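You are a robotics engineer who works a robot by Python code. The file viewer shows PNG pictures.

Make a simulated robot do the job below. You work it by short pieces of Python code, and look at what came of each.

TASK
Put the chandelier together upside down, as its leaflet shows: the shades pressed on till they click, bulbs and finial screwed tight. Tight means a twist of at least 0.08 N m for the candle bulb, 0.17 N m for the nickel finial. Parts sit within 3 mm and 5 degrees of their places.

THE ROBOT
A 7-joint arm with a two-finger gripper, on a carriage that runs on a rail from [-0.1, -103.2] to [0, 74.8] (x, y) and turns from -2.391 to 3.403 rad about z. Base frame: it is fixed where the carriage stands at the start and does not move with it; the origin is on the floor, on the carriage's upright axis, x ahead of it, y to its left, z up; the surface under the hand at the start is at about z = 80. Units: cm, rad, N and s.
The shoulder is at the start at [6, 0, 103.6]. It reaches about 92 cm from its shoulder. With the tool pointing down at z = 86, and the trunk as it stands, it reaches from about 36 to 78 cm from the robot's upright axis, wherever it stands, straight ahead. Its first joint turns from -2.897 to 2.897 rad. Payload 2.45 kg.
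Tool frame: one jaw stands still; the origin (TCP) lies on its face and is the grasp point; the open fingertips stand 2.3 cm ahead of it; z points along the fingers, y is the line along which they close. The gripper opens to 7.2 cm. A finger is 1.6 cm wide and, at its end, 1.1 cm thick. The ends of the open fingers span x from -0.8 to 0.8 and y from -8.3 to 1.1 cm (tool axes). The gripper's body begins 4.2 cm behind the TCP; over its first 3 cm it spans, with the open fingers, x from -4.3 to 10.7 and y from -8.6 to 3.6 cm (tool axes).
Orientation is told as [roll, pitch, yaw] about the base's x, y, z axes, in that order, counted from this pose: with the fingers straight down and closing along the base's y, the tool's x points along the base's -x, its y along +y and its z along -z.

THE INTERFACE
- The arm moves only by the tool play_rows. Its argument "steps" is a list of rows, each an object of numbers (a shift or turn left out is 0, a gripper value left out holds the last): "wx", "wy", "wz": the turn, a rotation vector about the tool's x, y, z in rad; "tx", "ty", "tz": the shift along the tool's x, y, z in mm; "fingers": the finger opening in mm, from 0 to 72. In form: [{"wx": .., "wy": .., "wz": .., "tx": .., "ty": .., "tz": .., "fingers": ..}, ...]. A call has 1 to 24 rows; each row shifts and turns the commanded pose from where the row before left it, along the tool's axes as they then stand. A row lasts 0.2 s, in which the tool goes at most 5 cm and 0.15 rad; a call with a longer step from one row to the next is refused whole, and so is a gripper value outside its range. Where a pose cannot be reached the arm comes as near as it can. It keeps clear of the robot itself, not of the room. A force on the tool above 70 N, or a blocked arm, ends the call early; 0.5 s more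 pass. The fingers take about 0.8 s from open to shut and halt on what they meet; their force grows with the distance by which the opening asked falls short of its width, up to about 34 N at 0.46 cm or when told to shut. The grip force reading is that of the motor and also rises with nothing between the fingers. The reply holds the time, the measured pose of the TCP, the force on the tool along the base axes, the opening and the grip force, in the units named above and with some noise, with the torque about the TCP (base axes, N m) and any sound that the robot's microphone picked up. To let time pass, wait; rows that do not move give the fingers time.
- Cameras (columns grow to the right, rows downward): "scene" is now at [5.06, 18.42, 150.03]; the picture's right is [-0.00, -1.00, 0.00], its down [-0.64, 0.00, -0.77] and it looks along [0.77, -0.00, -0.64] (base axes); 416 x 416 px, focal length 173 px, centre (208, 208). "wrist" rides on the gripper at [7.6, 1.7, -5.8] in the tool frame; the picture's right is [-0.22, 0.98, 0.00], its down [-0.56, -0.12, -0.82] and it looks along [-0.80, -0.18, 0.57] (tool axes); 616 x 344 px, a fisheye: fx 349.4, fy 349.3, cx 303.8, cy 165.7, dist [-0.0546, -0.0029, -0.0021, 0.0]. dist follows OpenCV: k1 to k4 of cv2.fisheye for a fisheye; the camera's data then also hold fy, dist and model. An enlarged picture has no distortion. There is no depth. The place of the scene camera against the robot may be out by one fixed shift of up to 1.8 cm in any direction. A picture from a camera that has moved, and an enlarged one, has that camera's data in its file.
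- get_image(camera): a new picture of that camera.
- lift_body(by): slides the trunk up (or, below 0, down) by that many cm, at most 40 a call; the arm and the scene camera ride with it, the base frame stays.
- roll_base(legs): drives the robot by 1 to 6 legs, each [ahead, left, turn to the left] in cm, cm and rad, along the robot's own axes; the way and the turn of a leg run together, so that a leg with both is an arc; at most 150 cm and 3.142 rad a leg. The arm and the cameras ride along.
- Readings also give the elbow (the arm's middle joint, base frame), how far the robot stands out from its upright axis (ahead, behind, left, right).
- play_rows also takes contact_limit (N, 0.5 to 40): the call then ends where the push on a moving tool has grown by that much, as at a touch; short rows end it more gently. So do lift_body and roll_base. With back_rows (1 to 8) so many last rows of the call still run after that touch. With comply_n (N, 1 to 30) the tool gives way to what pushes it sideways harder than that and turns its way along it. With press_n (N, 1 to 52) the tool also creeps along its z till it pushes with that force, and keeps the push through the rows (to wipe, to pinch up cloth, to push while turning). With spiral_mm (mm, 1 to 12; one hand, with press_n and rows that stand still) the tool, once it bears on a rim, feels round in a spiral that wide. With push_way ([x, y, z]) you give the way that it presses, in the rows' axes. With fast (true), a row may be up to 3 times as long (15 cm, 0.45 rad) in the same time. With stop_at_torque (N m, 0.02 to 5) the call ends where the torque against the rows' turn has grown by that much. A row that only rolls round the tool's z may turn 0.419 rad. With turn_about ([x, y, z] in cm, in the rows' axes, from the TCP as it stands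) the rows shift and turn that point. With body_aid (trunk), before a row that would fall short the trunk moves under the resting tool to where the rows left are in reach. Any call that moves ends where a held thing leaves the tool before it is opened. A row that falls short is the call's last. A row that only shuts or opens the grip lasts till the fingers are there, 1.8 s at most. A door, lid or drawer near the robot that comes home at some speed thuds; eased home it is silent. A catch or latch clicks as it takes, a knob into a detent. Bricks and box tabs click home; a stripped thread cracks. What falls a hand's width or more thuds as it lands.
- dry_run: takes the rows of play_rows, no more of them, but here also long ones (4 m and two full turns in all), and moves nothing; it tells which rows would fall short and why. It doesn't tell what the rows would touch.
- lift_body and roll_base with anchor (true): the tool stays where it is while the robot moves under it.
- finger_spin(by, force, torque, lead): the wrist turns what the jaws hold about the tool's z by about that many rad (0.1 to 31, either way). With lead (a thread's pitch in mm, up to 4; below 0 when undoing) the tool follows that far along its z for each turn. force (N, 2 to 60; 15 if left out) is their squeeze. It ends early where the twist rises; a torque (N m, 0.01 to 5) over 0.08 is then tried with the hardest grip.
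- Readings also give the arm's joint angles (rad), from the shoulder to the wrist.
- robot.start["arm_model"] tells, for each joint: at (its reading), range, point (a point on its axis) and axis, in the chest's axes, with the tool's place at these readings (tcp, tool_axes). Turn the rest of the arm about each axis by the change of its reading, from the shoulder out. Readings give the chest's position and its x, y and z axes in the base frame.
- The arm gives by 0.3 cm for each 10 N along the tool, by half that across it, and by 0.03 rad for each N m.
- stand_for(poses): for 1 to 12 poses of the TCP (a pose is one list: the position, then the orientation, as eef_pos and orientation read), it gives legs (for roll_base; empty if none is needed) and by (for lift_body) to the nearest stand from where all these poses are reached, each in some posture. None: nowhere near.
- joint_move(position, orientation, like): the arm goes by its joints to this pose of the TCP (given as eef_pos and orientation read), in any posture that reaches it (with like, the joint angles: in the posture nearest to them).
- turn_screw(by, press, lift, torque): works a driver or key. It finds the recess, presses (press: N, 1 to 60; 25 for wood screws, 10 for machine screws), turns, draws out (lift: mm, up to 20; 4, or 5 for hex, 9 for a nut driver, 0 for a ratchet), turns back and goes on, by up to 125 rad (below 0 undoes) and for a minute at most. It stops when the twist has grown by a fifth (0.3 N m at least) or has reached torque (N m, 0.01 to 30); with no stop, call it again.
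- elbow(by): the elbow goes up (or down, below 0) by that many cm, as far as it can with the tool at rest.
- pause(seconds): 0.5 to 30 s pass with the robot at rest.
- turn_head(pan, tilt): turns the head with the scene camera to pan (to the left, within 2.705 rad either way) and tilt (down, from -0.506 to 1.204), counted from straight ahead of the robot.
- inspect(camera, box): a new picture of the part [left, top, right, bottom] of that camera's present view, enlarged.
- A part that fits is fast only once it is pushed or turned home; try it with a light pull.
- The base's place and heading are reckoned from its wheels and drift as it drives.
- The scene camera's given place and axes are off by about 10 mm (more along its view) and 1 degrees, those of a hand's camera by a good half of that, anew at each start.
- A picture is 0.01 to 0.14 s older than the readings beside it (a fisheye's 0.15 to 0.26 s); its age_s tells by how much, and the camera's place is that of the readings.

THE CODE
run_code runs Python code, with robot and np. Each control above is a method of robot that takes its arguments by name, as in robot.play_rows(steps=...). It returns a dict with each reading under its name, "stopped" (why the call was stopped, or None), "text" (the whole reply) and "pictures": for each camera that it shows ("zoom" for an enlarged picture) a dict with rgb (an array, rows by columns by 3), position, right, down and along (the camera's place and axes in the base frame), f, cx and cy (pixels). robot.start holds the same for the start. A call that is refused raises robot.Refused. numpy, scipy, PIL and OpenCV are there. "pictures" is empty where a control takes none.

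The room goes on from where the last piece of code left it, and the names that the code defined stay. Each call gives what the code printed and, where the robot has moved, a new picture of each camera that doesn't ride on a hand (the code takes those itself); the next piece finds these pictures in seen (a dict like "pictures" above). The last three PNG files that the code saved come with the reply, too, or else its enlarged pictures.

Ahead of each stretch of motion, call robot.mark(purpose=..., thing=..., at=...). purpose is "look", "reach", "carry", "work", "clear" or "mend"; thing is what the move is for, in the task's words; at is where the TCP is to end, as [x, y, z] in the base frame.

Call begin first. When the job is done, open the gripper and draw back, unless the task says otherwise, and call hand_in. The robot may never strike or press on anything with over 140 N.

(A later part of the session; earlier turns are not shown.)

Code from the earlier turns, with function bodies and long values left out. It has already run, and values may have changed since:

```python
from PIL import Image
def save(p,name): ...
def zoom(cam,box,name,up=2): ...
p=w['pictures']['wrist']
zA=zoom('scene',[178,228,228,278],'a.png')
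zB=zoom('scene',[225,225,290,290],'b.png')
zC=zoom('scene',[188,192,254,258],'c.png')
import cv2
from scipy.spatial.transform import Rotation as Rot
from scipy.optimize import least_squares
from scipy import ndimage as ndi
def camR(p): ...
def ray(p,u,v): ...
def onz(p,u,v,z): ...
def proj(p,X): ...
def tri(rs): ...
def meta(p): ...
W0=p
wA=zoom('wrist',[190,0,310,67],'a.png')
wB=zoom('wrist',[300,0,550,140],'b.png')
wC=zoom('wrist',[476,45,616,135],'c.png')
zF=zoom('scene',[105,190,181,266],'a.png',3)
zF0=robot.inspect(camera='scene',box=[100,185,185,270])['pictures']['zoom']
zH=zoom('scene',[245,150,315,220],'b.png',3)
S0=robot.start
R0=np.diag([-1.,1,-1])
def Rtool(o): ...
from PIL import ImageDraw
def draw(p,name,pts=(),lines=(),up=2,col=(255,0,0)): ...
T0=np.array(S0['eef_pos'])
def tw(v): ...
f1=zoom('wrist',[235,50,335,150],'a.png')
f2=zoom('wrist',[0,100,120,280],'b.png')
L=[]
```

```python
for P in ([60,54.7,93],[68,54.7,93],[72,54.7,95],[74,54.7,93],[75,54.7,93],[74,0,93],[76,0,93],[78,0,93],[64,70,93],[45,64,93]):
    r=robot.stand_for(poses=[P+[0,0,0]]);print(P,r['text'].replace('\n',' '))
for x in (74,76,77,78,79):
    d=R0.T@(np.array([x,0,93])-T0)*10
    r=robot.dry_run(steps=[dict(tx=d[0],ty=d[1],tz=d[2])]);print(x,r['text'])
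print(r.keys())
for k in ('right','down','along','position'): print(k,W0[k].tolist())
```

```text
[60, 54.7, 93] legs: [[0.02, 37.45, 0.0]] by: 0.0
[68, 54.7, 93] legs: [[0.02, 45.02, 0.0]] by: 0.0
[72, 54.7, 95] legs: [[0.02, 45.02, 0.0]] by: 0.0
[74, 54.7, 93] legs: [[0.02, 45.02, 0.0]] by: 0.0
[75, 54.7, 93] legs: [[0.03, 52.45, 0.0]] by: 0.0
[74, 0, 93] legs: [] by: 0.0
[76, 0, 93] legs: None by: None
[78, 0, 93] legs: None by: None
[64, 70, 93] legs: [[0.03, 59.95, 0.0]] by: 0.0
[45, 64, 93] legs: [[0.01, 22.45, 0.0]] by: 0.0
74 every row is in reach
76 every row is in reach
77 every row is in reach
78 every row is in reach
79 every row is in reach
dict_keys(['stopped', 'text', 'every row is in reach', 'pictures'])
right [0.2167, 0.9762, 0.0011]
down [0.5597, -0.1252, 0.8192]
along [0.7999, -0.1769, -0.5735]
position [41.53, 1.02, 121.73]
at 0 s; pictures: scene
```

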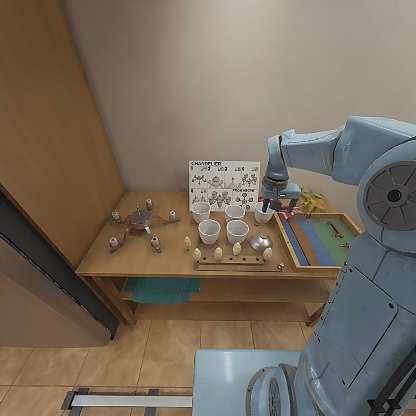

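```python
CAL={'wrist':np.zeros(6),'scene':np.zeros(6)}
def which(p): return 'scene' if p['rgb'].shape[1]==416 else 'wrist'
def cor(p,c=None):
    if c is None: c=CAL[which(p)]
    R=camR(p);U,_,Vt=np.linalg.svd(R);R=U@Vt
    R2=R@Rot.from_rotvec(c[3:]).as_matrix();q=dict(p)
    q['position']=np.array(p['position'])+R@c[:3];q['right'],q['down'],q['along']=R2.T
    return q
# known points
KP=[(f1,(335/2,268/2),tw([.8,0,2.3]),.05),(f2,(943/2,178/2),tw([.8,-7.21,2.3]),.05),(f2,(1104/2,313/2),tw([-.8,-7.21,2.3]),.05),
    (zH,(374/3,1117/3),tw([.8,0,2.3]),.08),(zH,(774/3,1126/3),tw([.8,-7.21,2.3]),.08),(zH,(744/3,1072/3),tw([-.8,-7.21,2.3]),.08)]
KL=[(f1,(230/2,1232/2),tw([.8,0,0])),(f2,(440/2,965/2),tw([.8,-7.21,0])),(f2,(748/2,1033/2),tw([-.8,-7.21,0]))]
TP={'dome':[(zB,495/2,128/2),(wA,589/2,594/2)],'bulb':[(zB,166/2,233/2),(wB,247/2,207/2)],
 'sR':[(zF,1106/3,376/3),(wC,585/2,648/2)],'sF':[(zF,714/3,170/3),(wC,901/2,809/2)],'corner':[(zF,362/3,8/3),(wC,1010/2,925/2)],
 'bulbL':[(zA,146/2,158/2),(wC,690/2,33/2)],'hole':[(zB,730/2,48/2),(wA,12/2,1077/2)]}
del TP['hole']
def resid(x,verbose=False):
    C={'wrist':x[:6],'scene':x[6:12]};r=[]
    for p,uv,X,s in KP:
        o,d=ray(cor(p,C[which(p)]),*uv);e=np.cross(X-o,d);r+=list(e/s)
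        if verbose: print('kp',e)
    for p,uv,X in KL:
        o,d=ray(cor(p,C[which(p)]),*uv);n=np.cross(d,[0,0,1.]);e=(X-o)@n/np.linalg.norm(n);r.append(e/.05)
        if verbose: print('kl',e)
    for k,obs in TP.items():
        rs=[ray(cor(p,C[which(p)]),u,v) for p,u,v in obs];X,e=tri(rs)
        for o,d in rs: r+=list(np.cross(X-o,d)/.05)
        if k=='corner': r.append((X[2]-80)/.4)
        if verbose: print(k,X,np.round(e,3))
    r+=list(x[:3]/.7)+list(x[3:6]/.01)+list(x[6:9]/1.4)+list(x[9:12]/.017)
    return np.array(r)
s=least_squares(resid,np.zeros(12));print(s.x);resid(s.x,True)
CAL['wrist']=s.x[:6];CAL['scene']=s.x[6:]
zT=zoom('scene',[70,180,190,300],'a.png',3)
c=cor(zF)
for n,uv in dict(F=(714,170),R=(1106,376),NR=(815,805),NL=(126,814),L=(159,381)).items(): print(n,onz(c,uv[0]/3,uv[1]/3,86.3))
```

```text
[ 0.947  0.063  1.059  0.002  0.009 -0.007 -0.224 -0.89   0.919 -0.005  0.007 -0.029]
kp [ 0.006 -0.024  0.012]
kp [-0.002 -0.025  0.031]
kp [-0.004  0.026 -0.037]
kp [0.017 0.019 0.009]
kp [-0.028 -0.004 -0.029]
kp [-0.007  0.054 -0.048]
kl 0.023460433387621816
kl 0.0026587470574582508
kl -0.01233414191321908
dome [61.13  -8.884 88.405] [0.01 0.01]
bulb [53.79   4.597 90.996] [0.006 0.006]
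sR [76.772 37.117 86.885] [0.036 0.036]
sF [87.493 53.06  86.817] [0.003 0.003]
corner [106.572  74.527  80.223] [0.026 0.026]
bulbL [57.119 27.044 89.969] [0.016 0.016]
F [88.152 53.34  86.3  ]
R [77.477 37.299 86.3  ]
NR [58.834 42.477 86.3  ]
NL [57.909 61.65  86.3  ]
L [76.018 68.349 86.3  ]
at 0 s; pictures: a.png
```

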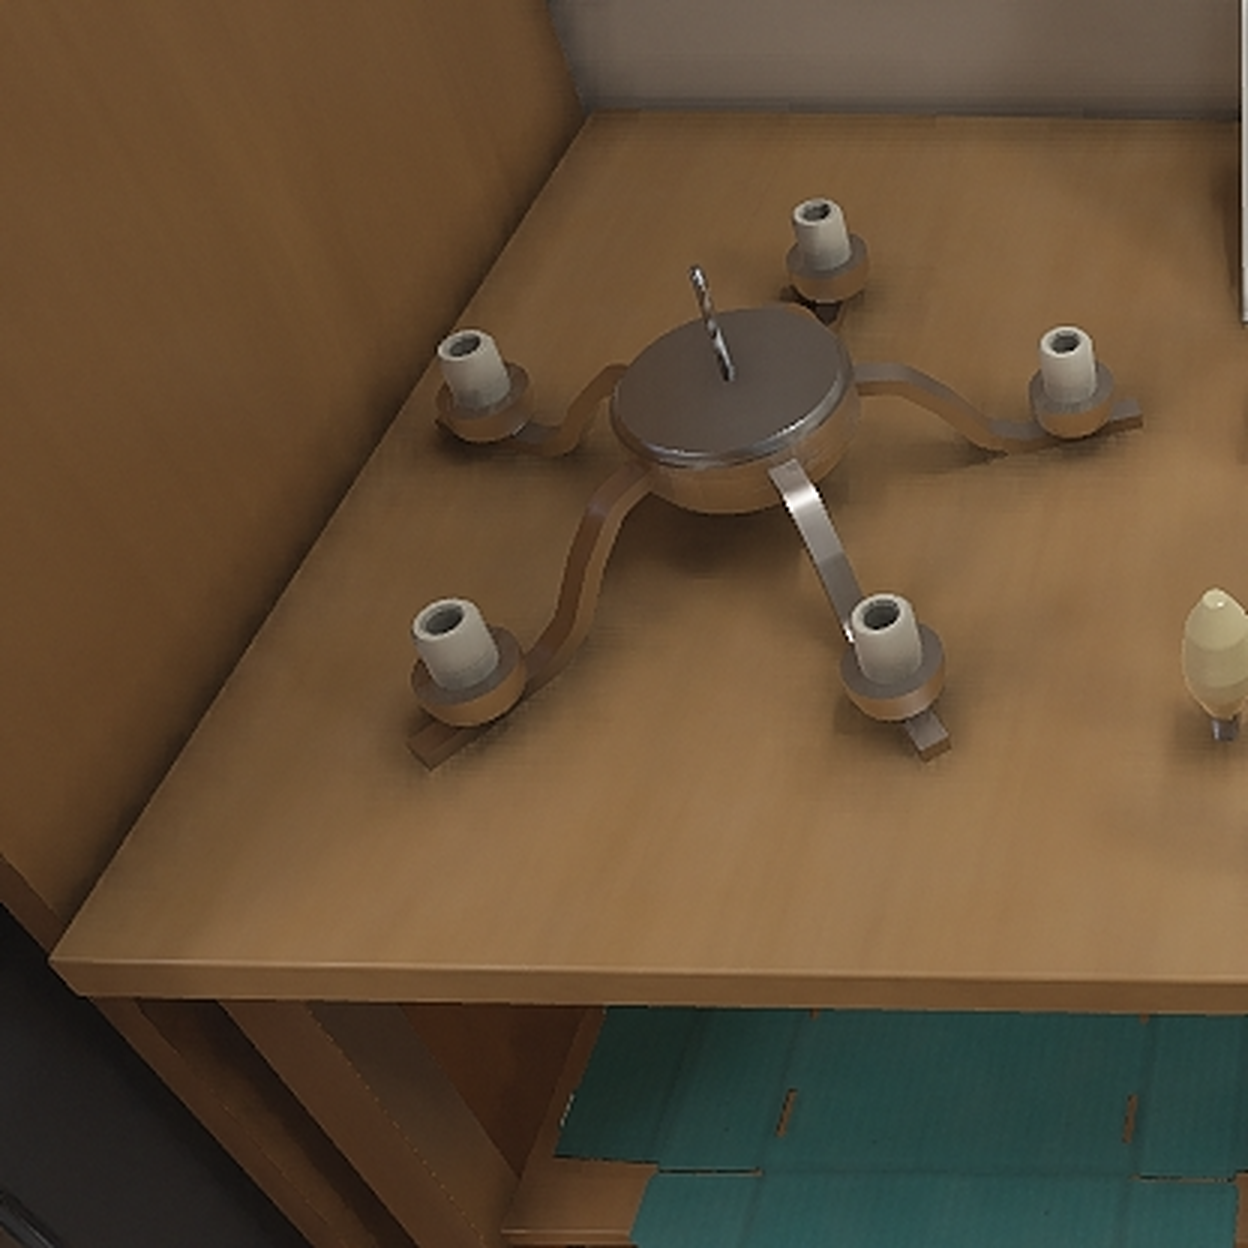

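```python
def Z(cam,box): return robot.inspect(camera=cam,box=[float(b) for b in box])['pictures']['zoom']
def survey():
    out=[]
    for box in ([90,0,230,140],[200,0,340,140],[310,0,450,140],[420,0,560,140],[310,110,450,250],[420,110,560,250],[90,110,230,250],[0,0,140,140],[476,0,616,140]):
        out.append(Z('wrist',box))
    return out
VIEWS=[survey()]
SC0=[Z('scene',b) for b in ([188,156,262,230],[180,190,250,260],[220,190,290,260],[178,220,248,290],[225,220,295,290],[275,185,365,275],[105,190,181,266])]
ST=dict(S0)
def upd(r,show=True):
    global ST
    if 'eef_pos' in r: ST=r
    if show:
        print('stop:',r.get('stopped'),'| pos',r.get('eef_pos'),'ori',r.get('orientation'),'F',r.get('ft_force'),'T',r.get('ft_torque'),'w',r.get('grip_width'),'gf',r.get('finger_force'))
    return r
def Rz(a): return Rot.from_euler('z',a).as_matrix()
def mkrows(wps,fingers=None,v=4.0,w=0.14,blend=3.0,start=None,fspan=(0,0.7),nmin=2):
    # wps: list of (pos, orientation rpy or yaw)
    P=[np.array(ST['eef_pos'] if start is None else start[0],float)];O=[np.array(ST['orientation'] if start is None else start[1],float)]
    for p,o in wps:
        P.append(np.array(p,float));O.append(O[-1].copy() if o is None else (np.array([0,0,o],float) if np.isscalar(o) else np.array(o,float)))
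    Q=np.hstack([P,O]);L=[max(np.linalg.norm(Q[i+1,:3]-Q[i,:3])/v,np.linalg.norm(Q[i+1,3:]-Q[i,3:])/w,1e-6) for i in range(len(Q)-1)]
    s=np.r_[0,np.cumsum(L)];N=600;ss=np.linspace(0,s[-1],N);D=np.stack([np.interp(ss,s,Q[:,k]) for k in range(6)],1)
    if len(wps)>1 and blend>0:
        h=int(min(blend/v/s[-1]*N,N/3))
        if h>0:
            E=np.vstack([2*D[0]-D[h:0:-1],D,2*D[-1]-D[-2:-h-2:-1]]);D=ndi.uniform_filter1d(E,2*h+1,axis=0)[h:-h]
    n=max(nmin,int(np.ceil(s[-1]+2))) if s[-1]>1 else max(nmin,int(np.ceil(s[-1]*3)))
    wt=np.minimum(1,np.minimum(np.arange(n)+1,n-np.arange(n))/3.);t=np.r_[0,np.cumsum(wt)]/wt.sum()
    K=np.stack([np.interp(t*s[-1],ss,D[:,k]) for k in range(6)],1);rows=[];f0=ST['grip_width']*10
    for i in range(n):
        Ra,Rb=Rtool(K[i,3:]),Rtool(K[i+1,3:]);d=Ra.T@(K[i+1,:3]-K[i,:3])*10;rv=Rot.from_matrix(Ra.T@Rb).as_rotvec()
        row=dict(tx=float(d[0]),ty=float(d[1]),tz=float(d[2]),wx=float(rv[0]),wy=float(rv[1]),wz=float(rv[2]))
        if fingers is not None and t[i+1]>fspan[0]: row['fingers']=float(fingers)
        rows.append(row)
    return rows
def go(wps,fingers=None,v=4.0,w=0.14,blend=3.0,fspan=(0,.7),nmin=2,check=True,**kw):
    rows=mkrows(wps,fingers,v,w,blend,fspan=fspan,nmin=nmin)
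    for i in range(0,len(rows),24):
        ch=rows[i:i+24]
        if check:
            t=robot.dry_run(steps=ch)['text']
            if 'every row is in reach' not in t: print('DRY:',t);raise RuntimeError('reach')
        r=upd(robot.play_rows(steps=ch,**kw))
        if r['stopped']: break
    return r
robot.mark(purpose='reach',thing='dome cover',at=[61.3,-7,98])
r=go([([61.3,-7,98.5],0)],fingers=46);print(r['text'])
VIEWS.append(survey())
W1=robot.get_image(camera='wrist')['pictures']['wrist'];print(meta(W1));draw(W1,'a.png')
```

```text
stop: None | pos [61.54, -6.99, 98.36] ori [0.0, 0.0, 0.0] F [-0.1, 0.2, -0.4] T [0.03, -0.02, 0.0] w 4.6 gf 0.1
time_s: 2.1
eef_pos: [61.54, -6.99, 98.36]
orientation: [0.0, 0.0, 0.0]
ft_force: [-0.1, 0.2, -0.4]
ft_torque: [0.03, -0.02, 0.0]
grip_width: 4.6
finger_force: 0.1
joint angles: [0.236, 0.663, 0.171, 1.569, -0.422, 1.077, -0.311]
elbow: [33.38, -5.98, 133.02]
joints allow a turn about the tool's z of: [5.236, -3.142]
trunk travel left (down, up): [-51.9, 7.1]
robot x, y, heading: [0.02, -0.03, 0.002]
stands out: [66.9, 22.8, 95.8, 124.2]
chest position: [0.03, -0.05, 103.56]
chest axes: [[1.0, 0.0, 0.0001], [0.0, 1.0, 0.0], [-0.0001, 0.0, 1.0]]
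head pan, tilt: [-0.003, 0.693]
{'position': array([ 53.83,  -5.32, 104.29]), 'right': array([ 0.217,  0.976, -0.001]), 'down': array([ 0.561, -0.124,  0.818]), 'along': array([ 0.799, -0.178, -0.575]), 'f': 349.4, 'cx': 303.8, 'cy': 165.7, 'fy': 349.3, 'dist': array([-0.055, -0.003, -0.002,  0.   ]), 'model': 'fisheye', 'age_s': 0.194}
at 2 s; pictures: scene, a.png
```

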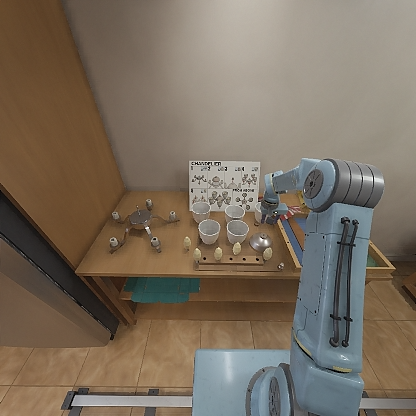

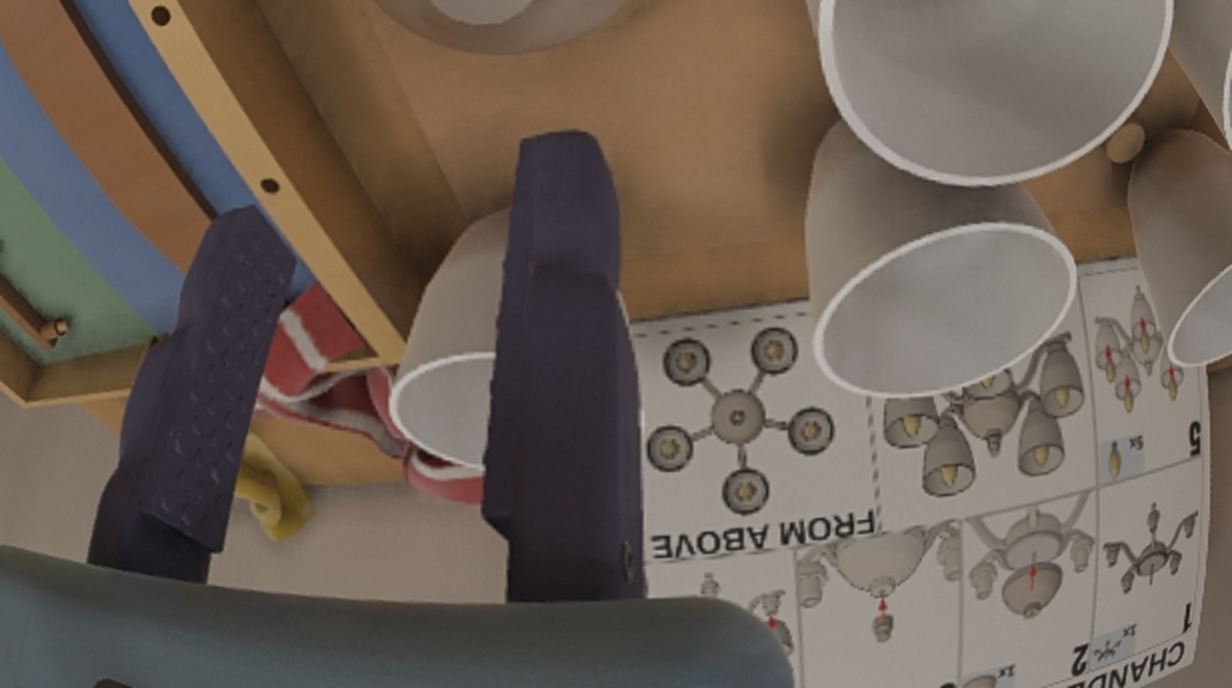

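```python
for p in VIEWS[1]: print(p['position'].tolist(),p['along'].tolist(),p['f'],p['cx'],p['cy'])
w1A=zoom('wrist',[160,0,320,20],'a.png');print(meta(w1A))
f3=zoom('wrist',[40,90,170,290],'b.png')
zH1=zoom('scene',[235,180,305,250],'c.png',3)
```

```text
[53.83, -5.32, 104.29] [0.7986, -0.1781, -0.5748] 1018.3 835.1 669.7
[53.83, -5.32, 104.29] [0.7986, -0.1781, -0.5748] 1313.1 456.0 713.2
[53.83, -5.32, 104.29] [0.7986, -0.1781, -0.5748] 1247.8 -15.5 707.8
[53.83, -5.32, 104.29] [0.7986, -0.1781, -0.5748] 820.2 -286.0 631.2
[53.83, -5.32, 104.29] [0.7986, -0.1781, -0.5748] 1388.5 -25.0 243.3
[53.83, -5.32, 104.29] [0.7986, -0.1781, -0.5748] 973.7 -339.0 252.4
[53.83, -5.32, 104.29] [0.7986, -0.1781, -0.5748] 1162.6 865.6 248.1
[53.83, -5.32, 104.29] [0.7986, -0.1781, -0.5748] 579.3 914.3 580.6
[53.83, -5.32, 104.29] [0.7986, -0.1781, -0.5748] 535.9 -293.5 571.0
{'position': array([ 53.83,  -5.32, 104.29]), 'right': array([ 0.217,  0.976, -0.001]), 'down': array([ 0.561, -0.124,  0.818]), 'along': array([ 0.799, -0.178, -0.575]), 'f': 1136.6, 'cx': 557.9, 'cy': 884.2, 'age_s': 0.194}
at 2 s; pictures: a.png, b.png, c.png
```

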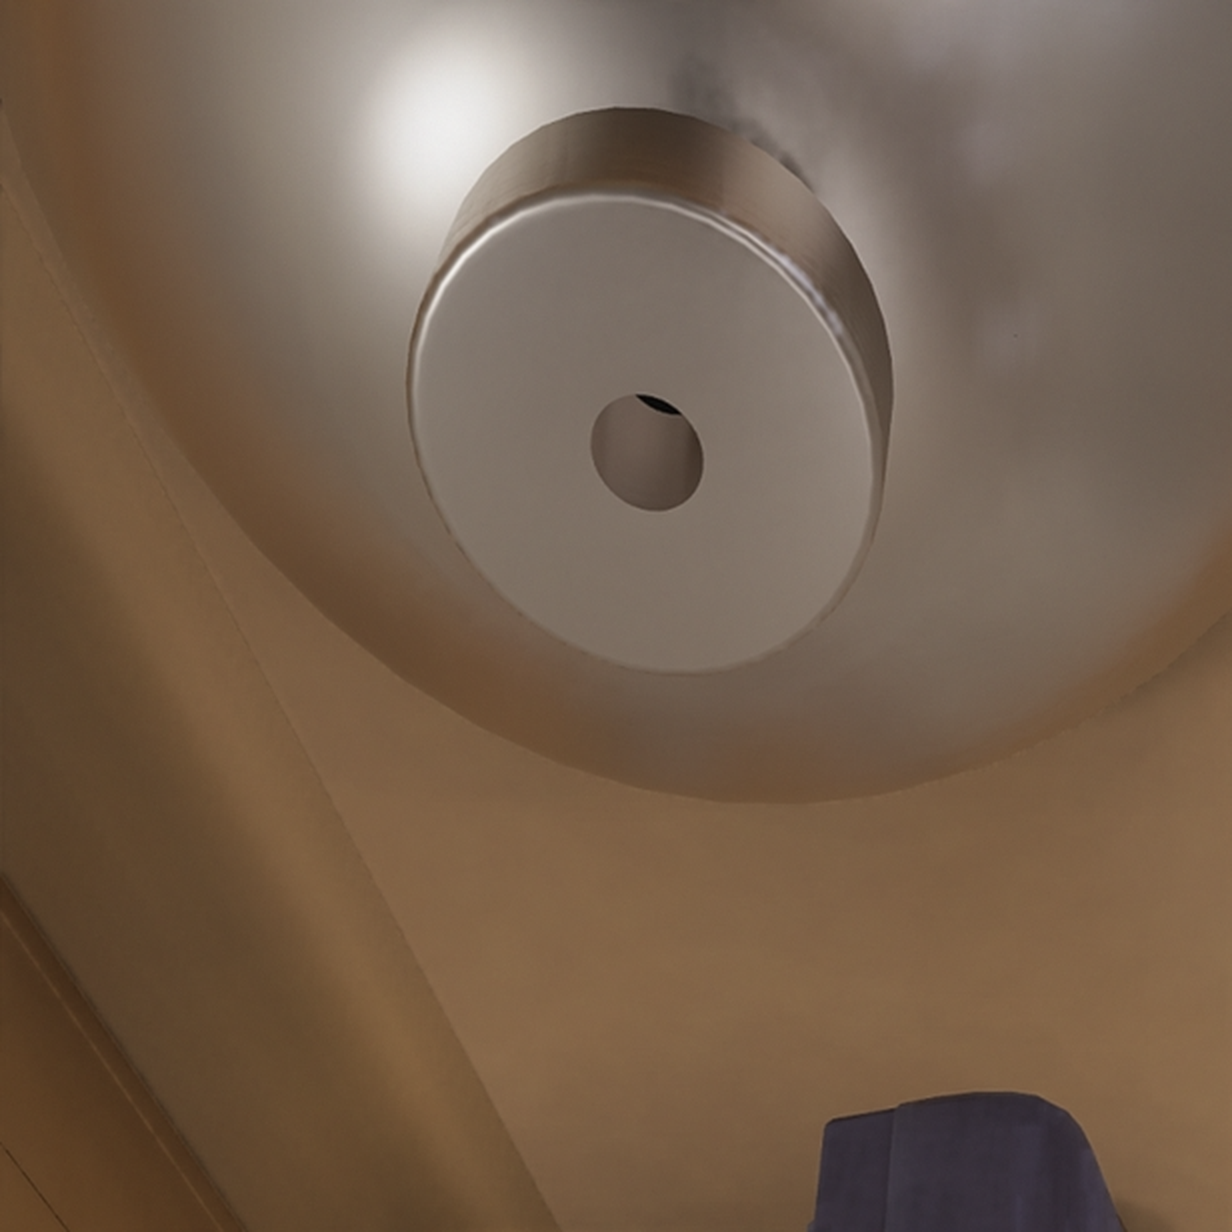

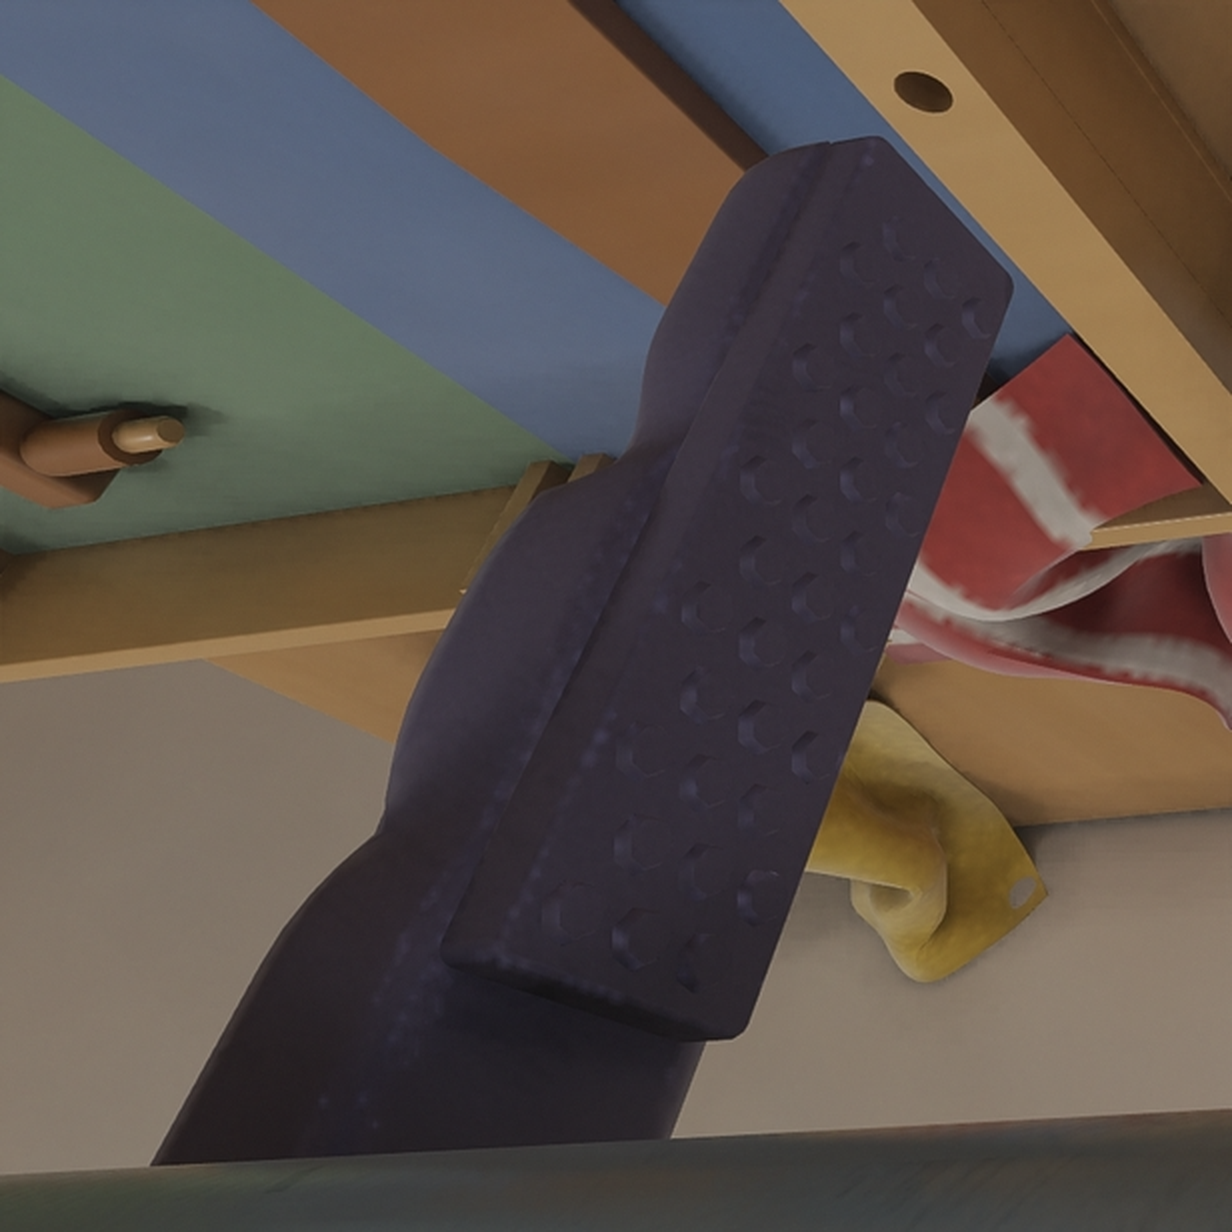

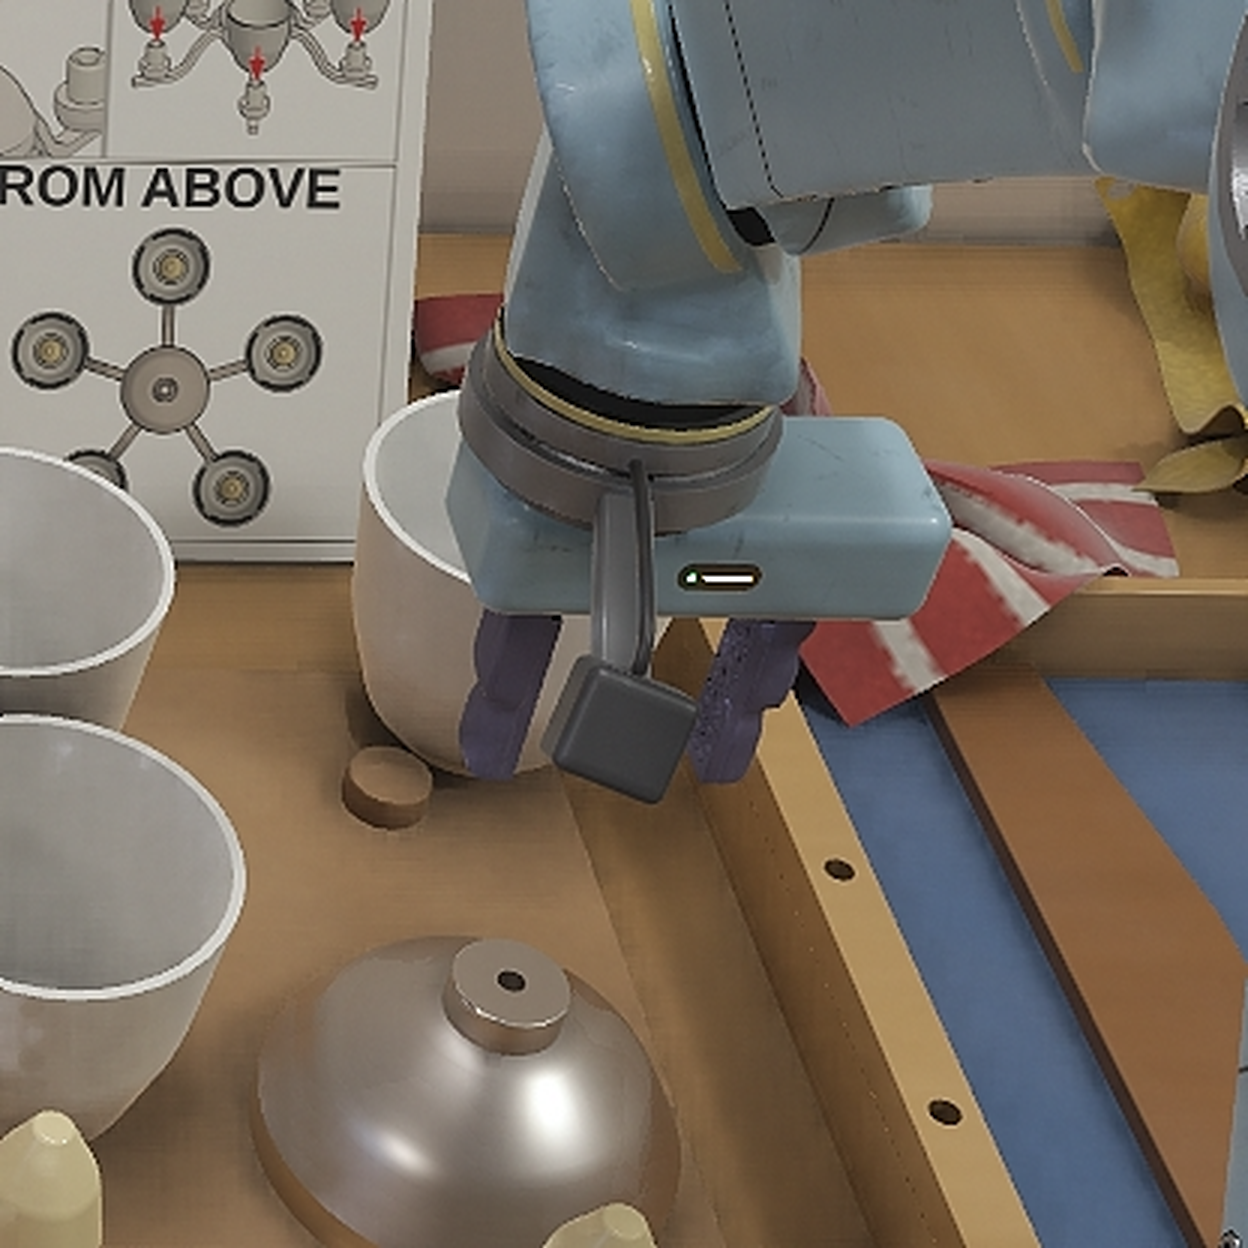

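```python
def samp(p,X,order=1):
    uv=proj(cor(p),X.reshape(-1,3));im=np.asarray(p['rgb']).astype(float)
    out=np.stack([ndi.map_coordinates(im[...,k],[uv[:,1]-.5,uv[:,0]-.5],order=order,cval=np.nan) for k in range(3)],-1)
    return out.reshape(X.shape)
def ortho(p,c,half,n=600):
    g=(np.arange(n)+.5)/n*2*half-half;X=np.stack([c[0]-g[:,None]+0*g[None],c[1]-g[None]+0*g[:,None],np.full((n,n),c[2])],-1)
    return np.nan_to_num(samp(p,X)).astype(np.uint8)
def fitc(P):
    A=np.c_[2*P,np.ones(len(P))];s=np.linalg.lstsq(A,(P**2).sum(1),rcond=None)[0];return s[:2],np.sqrt(max(s[2]+s[:2]@s[:2],1e-9))
rng=np.random.default_rng(0)
def circ(p,c,r,dr,sign=0,n=120,tol=None,rtol=None,angs=None,thr=1.0,it=2):
    c=np.array(c,float);pc=cor(p);r0=r
    px=np.linalg.norm(c-pc['position'])/pc['f']
    if tol is None: tol=max(.8*px,.012)
    if rtol is None: rtol=dr
    for k in range(it):
        a=np.linspace(0,2*np.pi,n,endpoint=False) if angs is None else np.radians(np.linspace(angs[0],angs[1],n))
        st=px/2;rr=np.arange(max(r-dr-4*st,0.01),r+dr+4*st,st)
        X=np.stack([c[0]+np.cos(a)[:,None]*rr,c[1]+np.sin(a)[:,None]*rr,np.full((n,len(rr)),c[2])],-1)
        G=ndi.gaussian_filter1d(samp(p,X),1.6,axis=1,order=1,mode='nearest')
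        g=np.nan_to_num(np.linalg.norm(G,axis=2)/1.7 if sign==0 else sign*G.mean(2));P=[];I=[];Wt=[]
        for i in range(n):
            js=[j for j in range(2,len(rr)-2) if g[i,j]>g[i,j-1] and g[i,j]>=g[i,j+1] and g[i,j]>thr and g[i,j-1]!=0 and g[i,j+1]!=0];js=sorted(js,key=lambda j:-g[i,j])[:3 if k==0 else 1]
            for j in js:
                o=.5*(g[i,j-1]-g[i,j+1])/(g[i,j-1]-2*g[i,j]+g[i,j+1]);q=rr[j]+o*st;P.append(c[:2]+q*np.array([np.cos(a[i]),np.sin(a[i])]));I.append(i);Wt.append(np.sqrt(g[i,j]))
        P=np.array(P);Wt=np.array(Wt)
        if len(P)<8: return None
        best=(-1,None)
        for _ in range(1500):
            cc,rad=fitc(P[rng.choice(len(P),3,replace=False)]-c[:2]);cc=cc+c[:2]
            if abs(rad-r0)>rtol: continue
            m=np.abs(np.linalg.norm(P-cc,axis=1)-rad)<tol*1.3
            if Wt[m].sum()>best[0]: best=(Wt[m].sum(),m)
        m=best[1]
        if m is None: return None
        for _ in range(3):
            cc,rad=fitc(P[m]-c[:2]);cc=cc+c[:2];e=np.linalg.norm(P-cc,axis=1)-rad;m=np.abs(e)<tol*1.3
        c[:2]=cc;r=rad;dr=3*px
    uv=proj(pc,np.c_[P[m],np.full(m.sum(),c[2])])
    return dict(c=c,r=r,n=int(m.sum()),rms=float(e[m].std()),uv=uv,p=p)
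def pc_(d): return None if d is None else (d['c'].round(3).tolist(),round(d['r'],3),d['n'],round(d['rms'],3))
def showfit(ds,name,up=2):
    p=ds[0]['p'];im=Image.fromarray(np.asarray(p['rgb']).astype(np.uint8));im=im.resize((im.width*up,im.height*up),Image.LANCZOS);d=ImageDraw.Draw(im)
    for q in ds:
        for u,v in q['uv']*up: d.ellipse([u-1.5,v-1.5,u+.5,v+.5],fill=(255,0,0))
    im.save(name)
MOUNT=np.array([7.56,1.68,-5.78]);RM=R0.T@camR(W0)
def toolpose(p):
    R=camR(p)@RM.T;return np.array(p['position'])-R@MOUNT,R
T1,R1=toolpose(W1);print(T1)
KP+=[(f3,(879/2,134/2),T1+R1@[.8,-4.6,2.3],.05),(f3,(1017/2,283/2),T1+R1@[-.8,-4.6,2.3],.05),(zH1,(513/3,779/3),T1+R1@[.8,0,2.3],.1),(zH1,(705/3,783/3),T1+R1@[.8,-4.6,2.3],.1)]
KL+=[(f3,(745/2,1036/2),T1+R1@[-.8,-4.6,0])]
TP['dome'].append((w1A,647.5/2,452.5/2));TP['hole']=[(zH1,839.5/3,869.5/3),(f3,923.5/2,92/2)];TP['hole2']=[(zH1,945/3,1113/3),(wA,10/2,1077/2)]
s=least_squares(resid,np.zeros(12));print(s.x);resid(s.x,True)
CAL['wrist']=s.x[:6];CAL['scene']=s.x[6:]
for n,uv in dict(A=(166,202),B=(592,245),C=(271,448),D=(628,455)).items():
    uw=dict(A=(773,838),B=(250,870),C=(757,465),D=(231,567))[n]
    print(n,tri([ray(cor(zC),uv[0]/2,uv[1]/2),ray(cor(wB),uw[0]/2,uw[1]/2)]))
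```

```text
[61.378 -7.012 98.498]
[ 0.944  0.102  1.065  0.006  0.01  -0.006 -1.124 -1.196  0.107 -0.01   0.014 -0.027]
kp [ 0.014 -0.026  0.019]
kp [ 0.014 -0.024  0.04 ]
kp [ 0.016  0.032 -0.025]
kp [0.125 0.037 0.122]
kp [-0.008  0.026 -0.028]
kp [ 0.009  0.073 -0.043]
kp [-0.052 -0.038 -0.004]
kp [-0.036  0.02  -0.053]
kp [0.042 0.005 0.04 ]
kp [-0.132 -0.002 -0.13 ]
kl 0.03311841688856399
kl 0.025633061590974383
kl 0.009780419707595687
kl -0.03694229725690949
dome [61.541 -9.185 87.484] [0.03  0.087 0.057]
bulb [53.911  4.713 90.41 ] [0. 0.]
sR [76.962 37.547 86.532] [0.029 0.029]
sF [87.622 53.478 86.58 ] [0.004 0.004]
corner [106.365  74.636  80.189] [0.023 0.023]
bulbL [57.253 27.535 89.492] [0.027 0.027]
hole [ 69.059 -21.704  84.165] [0.036 0.036]
hole2 [132.246 -76.791  -4.955] [0.018 0.018]
A (array([76.445, 21.628, 90.947]), [0.07451944879424857, 0.07451944879428937])
B (array([73.971,  3.795, 91.246]), [0.0887676662709635, 0.08876766627093349])
C (array([62.137, 17.194, 91.109]), [0.10103581391735203, 0.10103581391733801])
D (array([62.004,  3.831, 91.364]), [0.06544877723640516, 0.06544877723639383])
at 2 s; pictures: none, as the robot has not moved
```

```python
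del TP['hole2'];TP['hole'].append((wA,10/2,1077/2))
SH={'A':[76.4,21.6,91],'B':[74,3.8,91.2],'C':[62.1,17.2,91.2],'D':[62,3.8,91.2]}
CIR={}
extra=[Z('wrist',[390,0,600,110]),Z('wrist',[395,90,550,220]),Z('wrist',[185,150,330,260])]
for n,c in SH.items():
    CIR[n]=[]
    for p in [zC,wB]+extra[:2]:
        uv=proj(cor(p),c)[0]
        if not(0<uv[0]<p['rgb'].shape[1] and 0<uv[1]<p['rgb'].shape[0]): continue
        d=circ(p,c,4.75,.5,sign=-1);print(n,which(p),p['position'],pc_(d));CIR[n].append(d)
showfit([d for n in CIR for d in CIR[n] if d['p'] is zC],'a.png',3)
showfit([d for n in CIR for d in CIR[n] if d['p'] is wB],'b.png')
showfit([d for n in CIR for d in CIR[n] if d['p'] is extra[0]],'c.png')
CIR['hole']=[]
for p in (wA,w1A):
    c=onz(cor(p),*proj(cor(p),[61.54,-9.185,87.48])[0],87.48);d=circ(p,c,.34,.15,sign=1);print(pc_(d));CIR['hole'].append(d)
```

```text
A scene [  5.06  18.42 150.03] ([76.764, 21.652, 91.0], np.float64(5.155), 115, 0.025)
A wrist [ 41.53   1.02 121.73] ([76.821, 21.458, 91.0], np.float64(5.108), 117, 0.016)
B scene [  5.06  18.42 150.03] ([74.379, 3.777, 91.2], np.float64(5.164), 120, 0.028)
B wrist [ 41.53   1.02 121.73] ([74.394, 3.691, 91.2], np.float64(5.081), 115, 0.015)
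B wrist [ 53.83  -5.32 104.29] ([74.229, 3.279, 91.2], np.float64(4.971), 119, 0.017)
B wrist [ 53.83  -5.32 104.29] ([74.218, 3.268, 91.2], np.float64(4.963), 104, 0.014)
C scene [  5.06  18.42 150.03] ([62.414, 17.233, 91.2], np.float64(5.152), 120, 0.019)
C wrist [ 41.53   1.02 121.73] ([62.649, 16.925, 91.2], np.float64(5.095), 120, 0.01)
D scene [  5.06  18.42 150.03] ([62.484, 3.817, 91.2], np.float64(5.17), 120, 0.017)
D wrist [ 41.53   1.02 121.73] ([62.677, 3.672, 91.2], np.float64(5.097), 120, 0.01)
D wrist [ 53.83  -5.32 104.29] ([62.736, 3.292, 91.2], np.float64(5.0), 101, 0.01)
([61.534, -9.097, 87.48], np.float64(0.375), 120, 0.001)
([61.563, -9.251, 87.48], np.float64(0.378), 120, 0.001)
at 2 s; pictures: a.png, b.png, c.png
```

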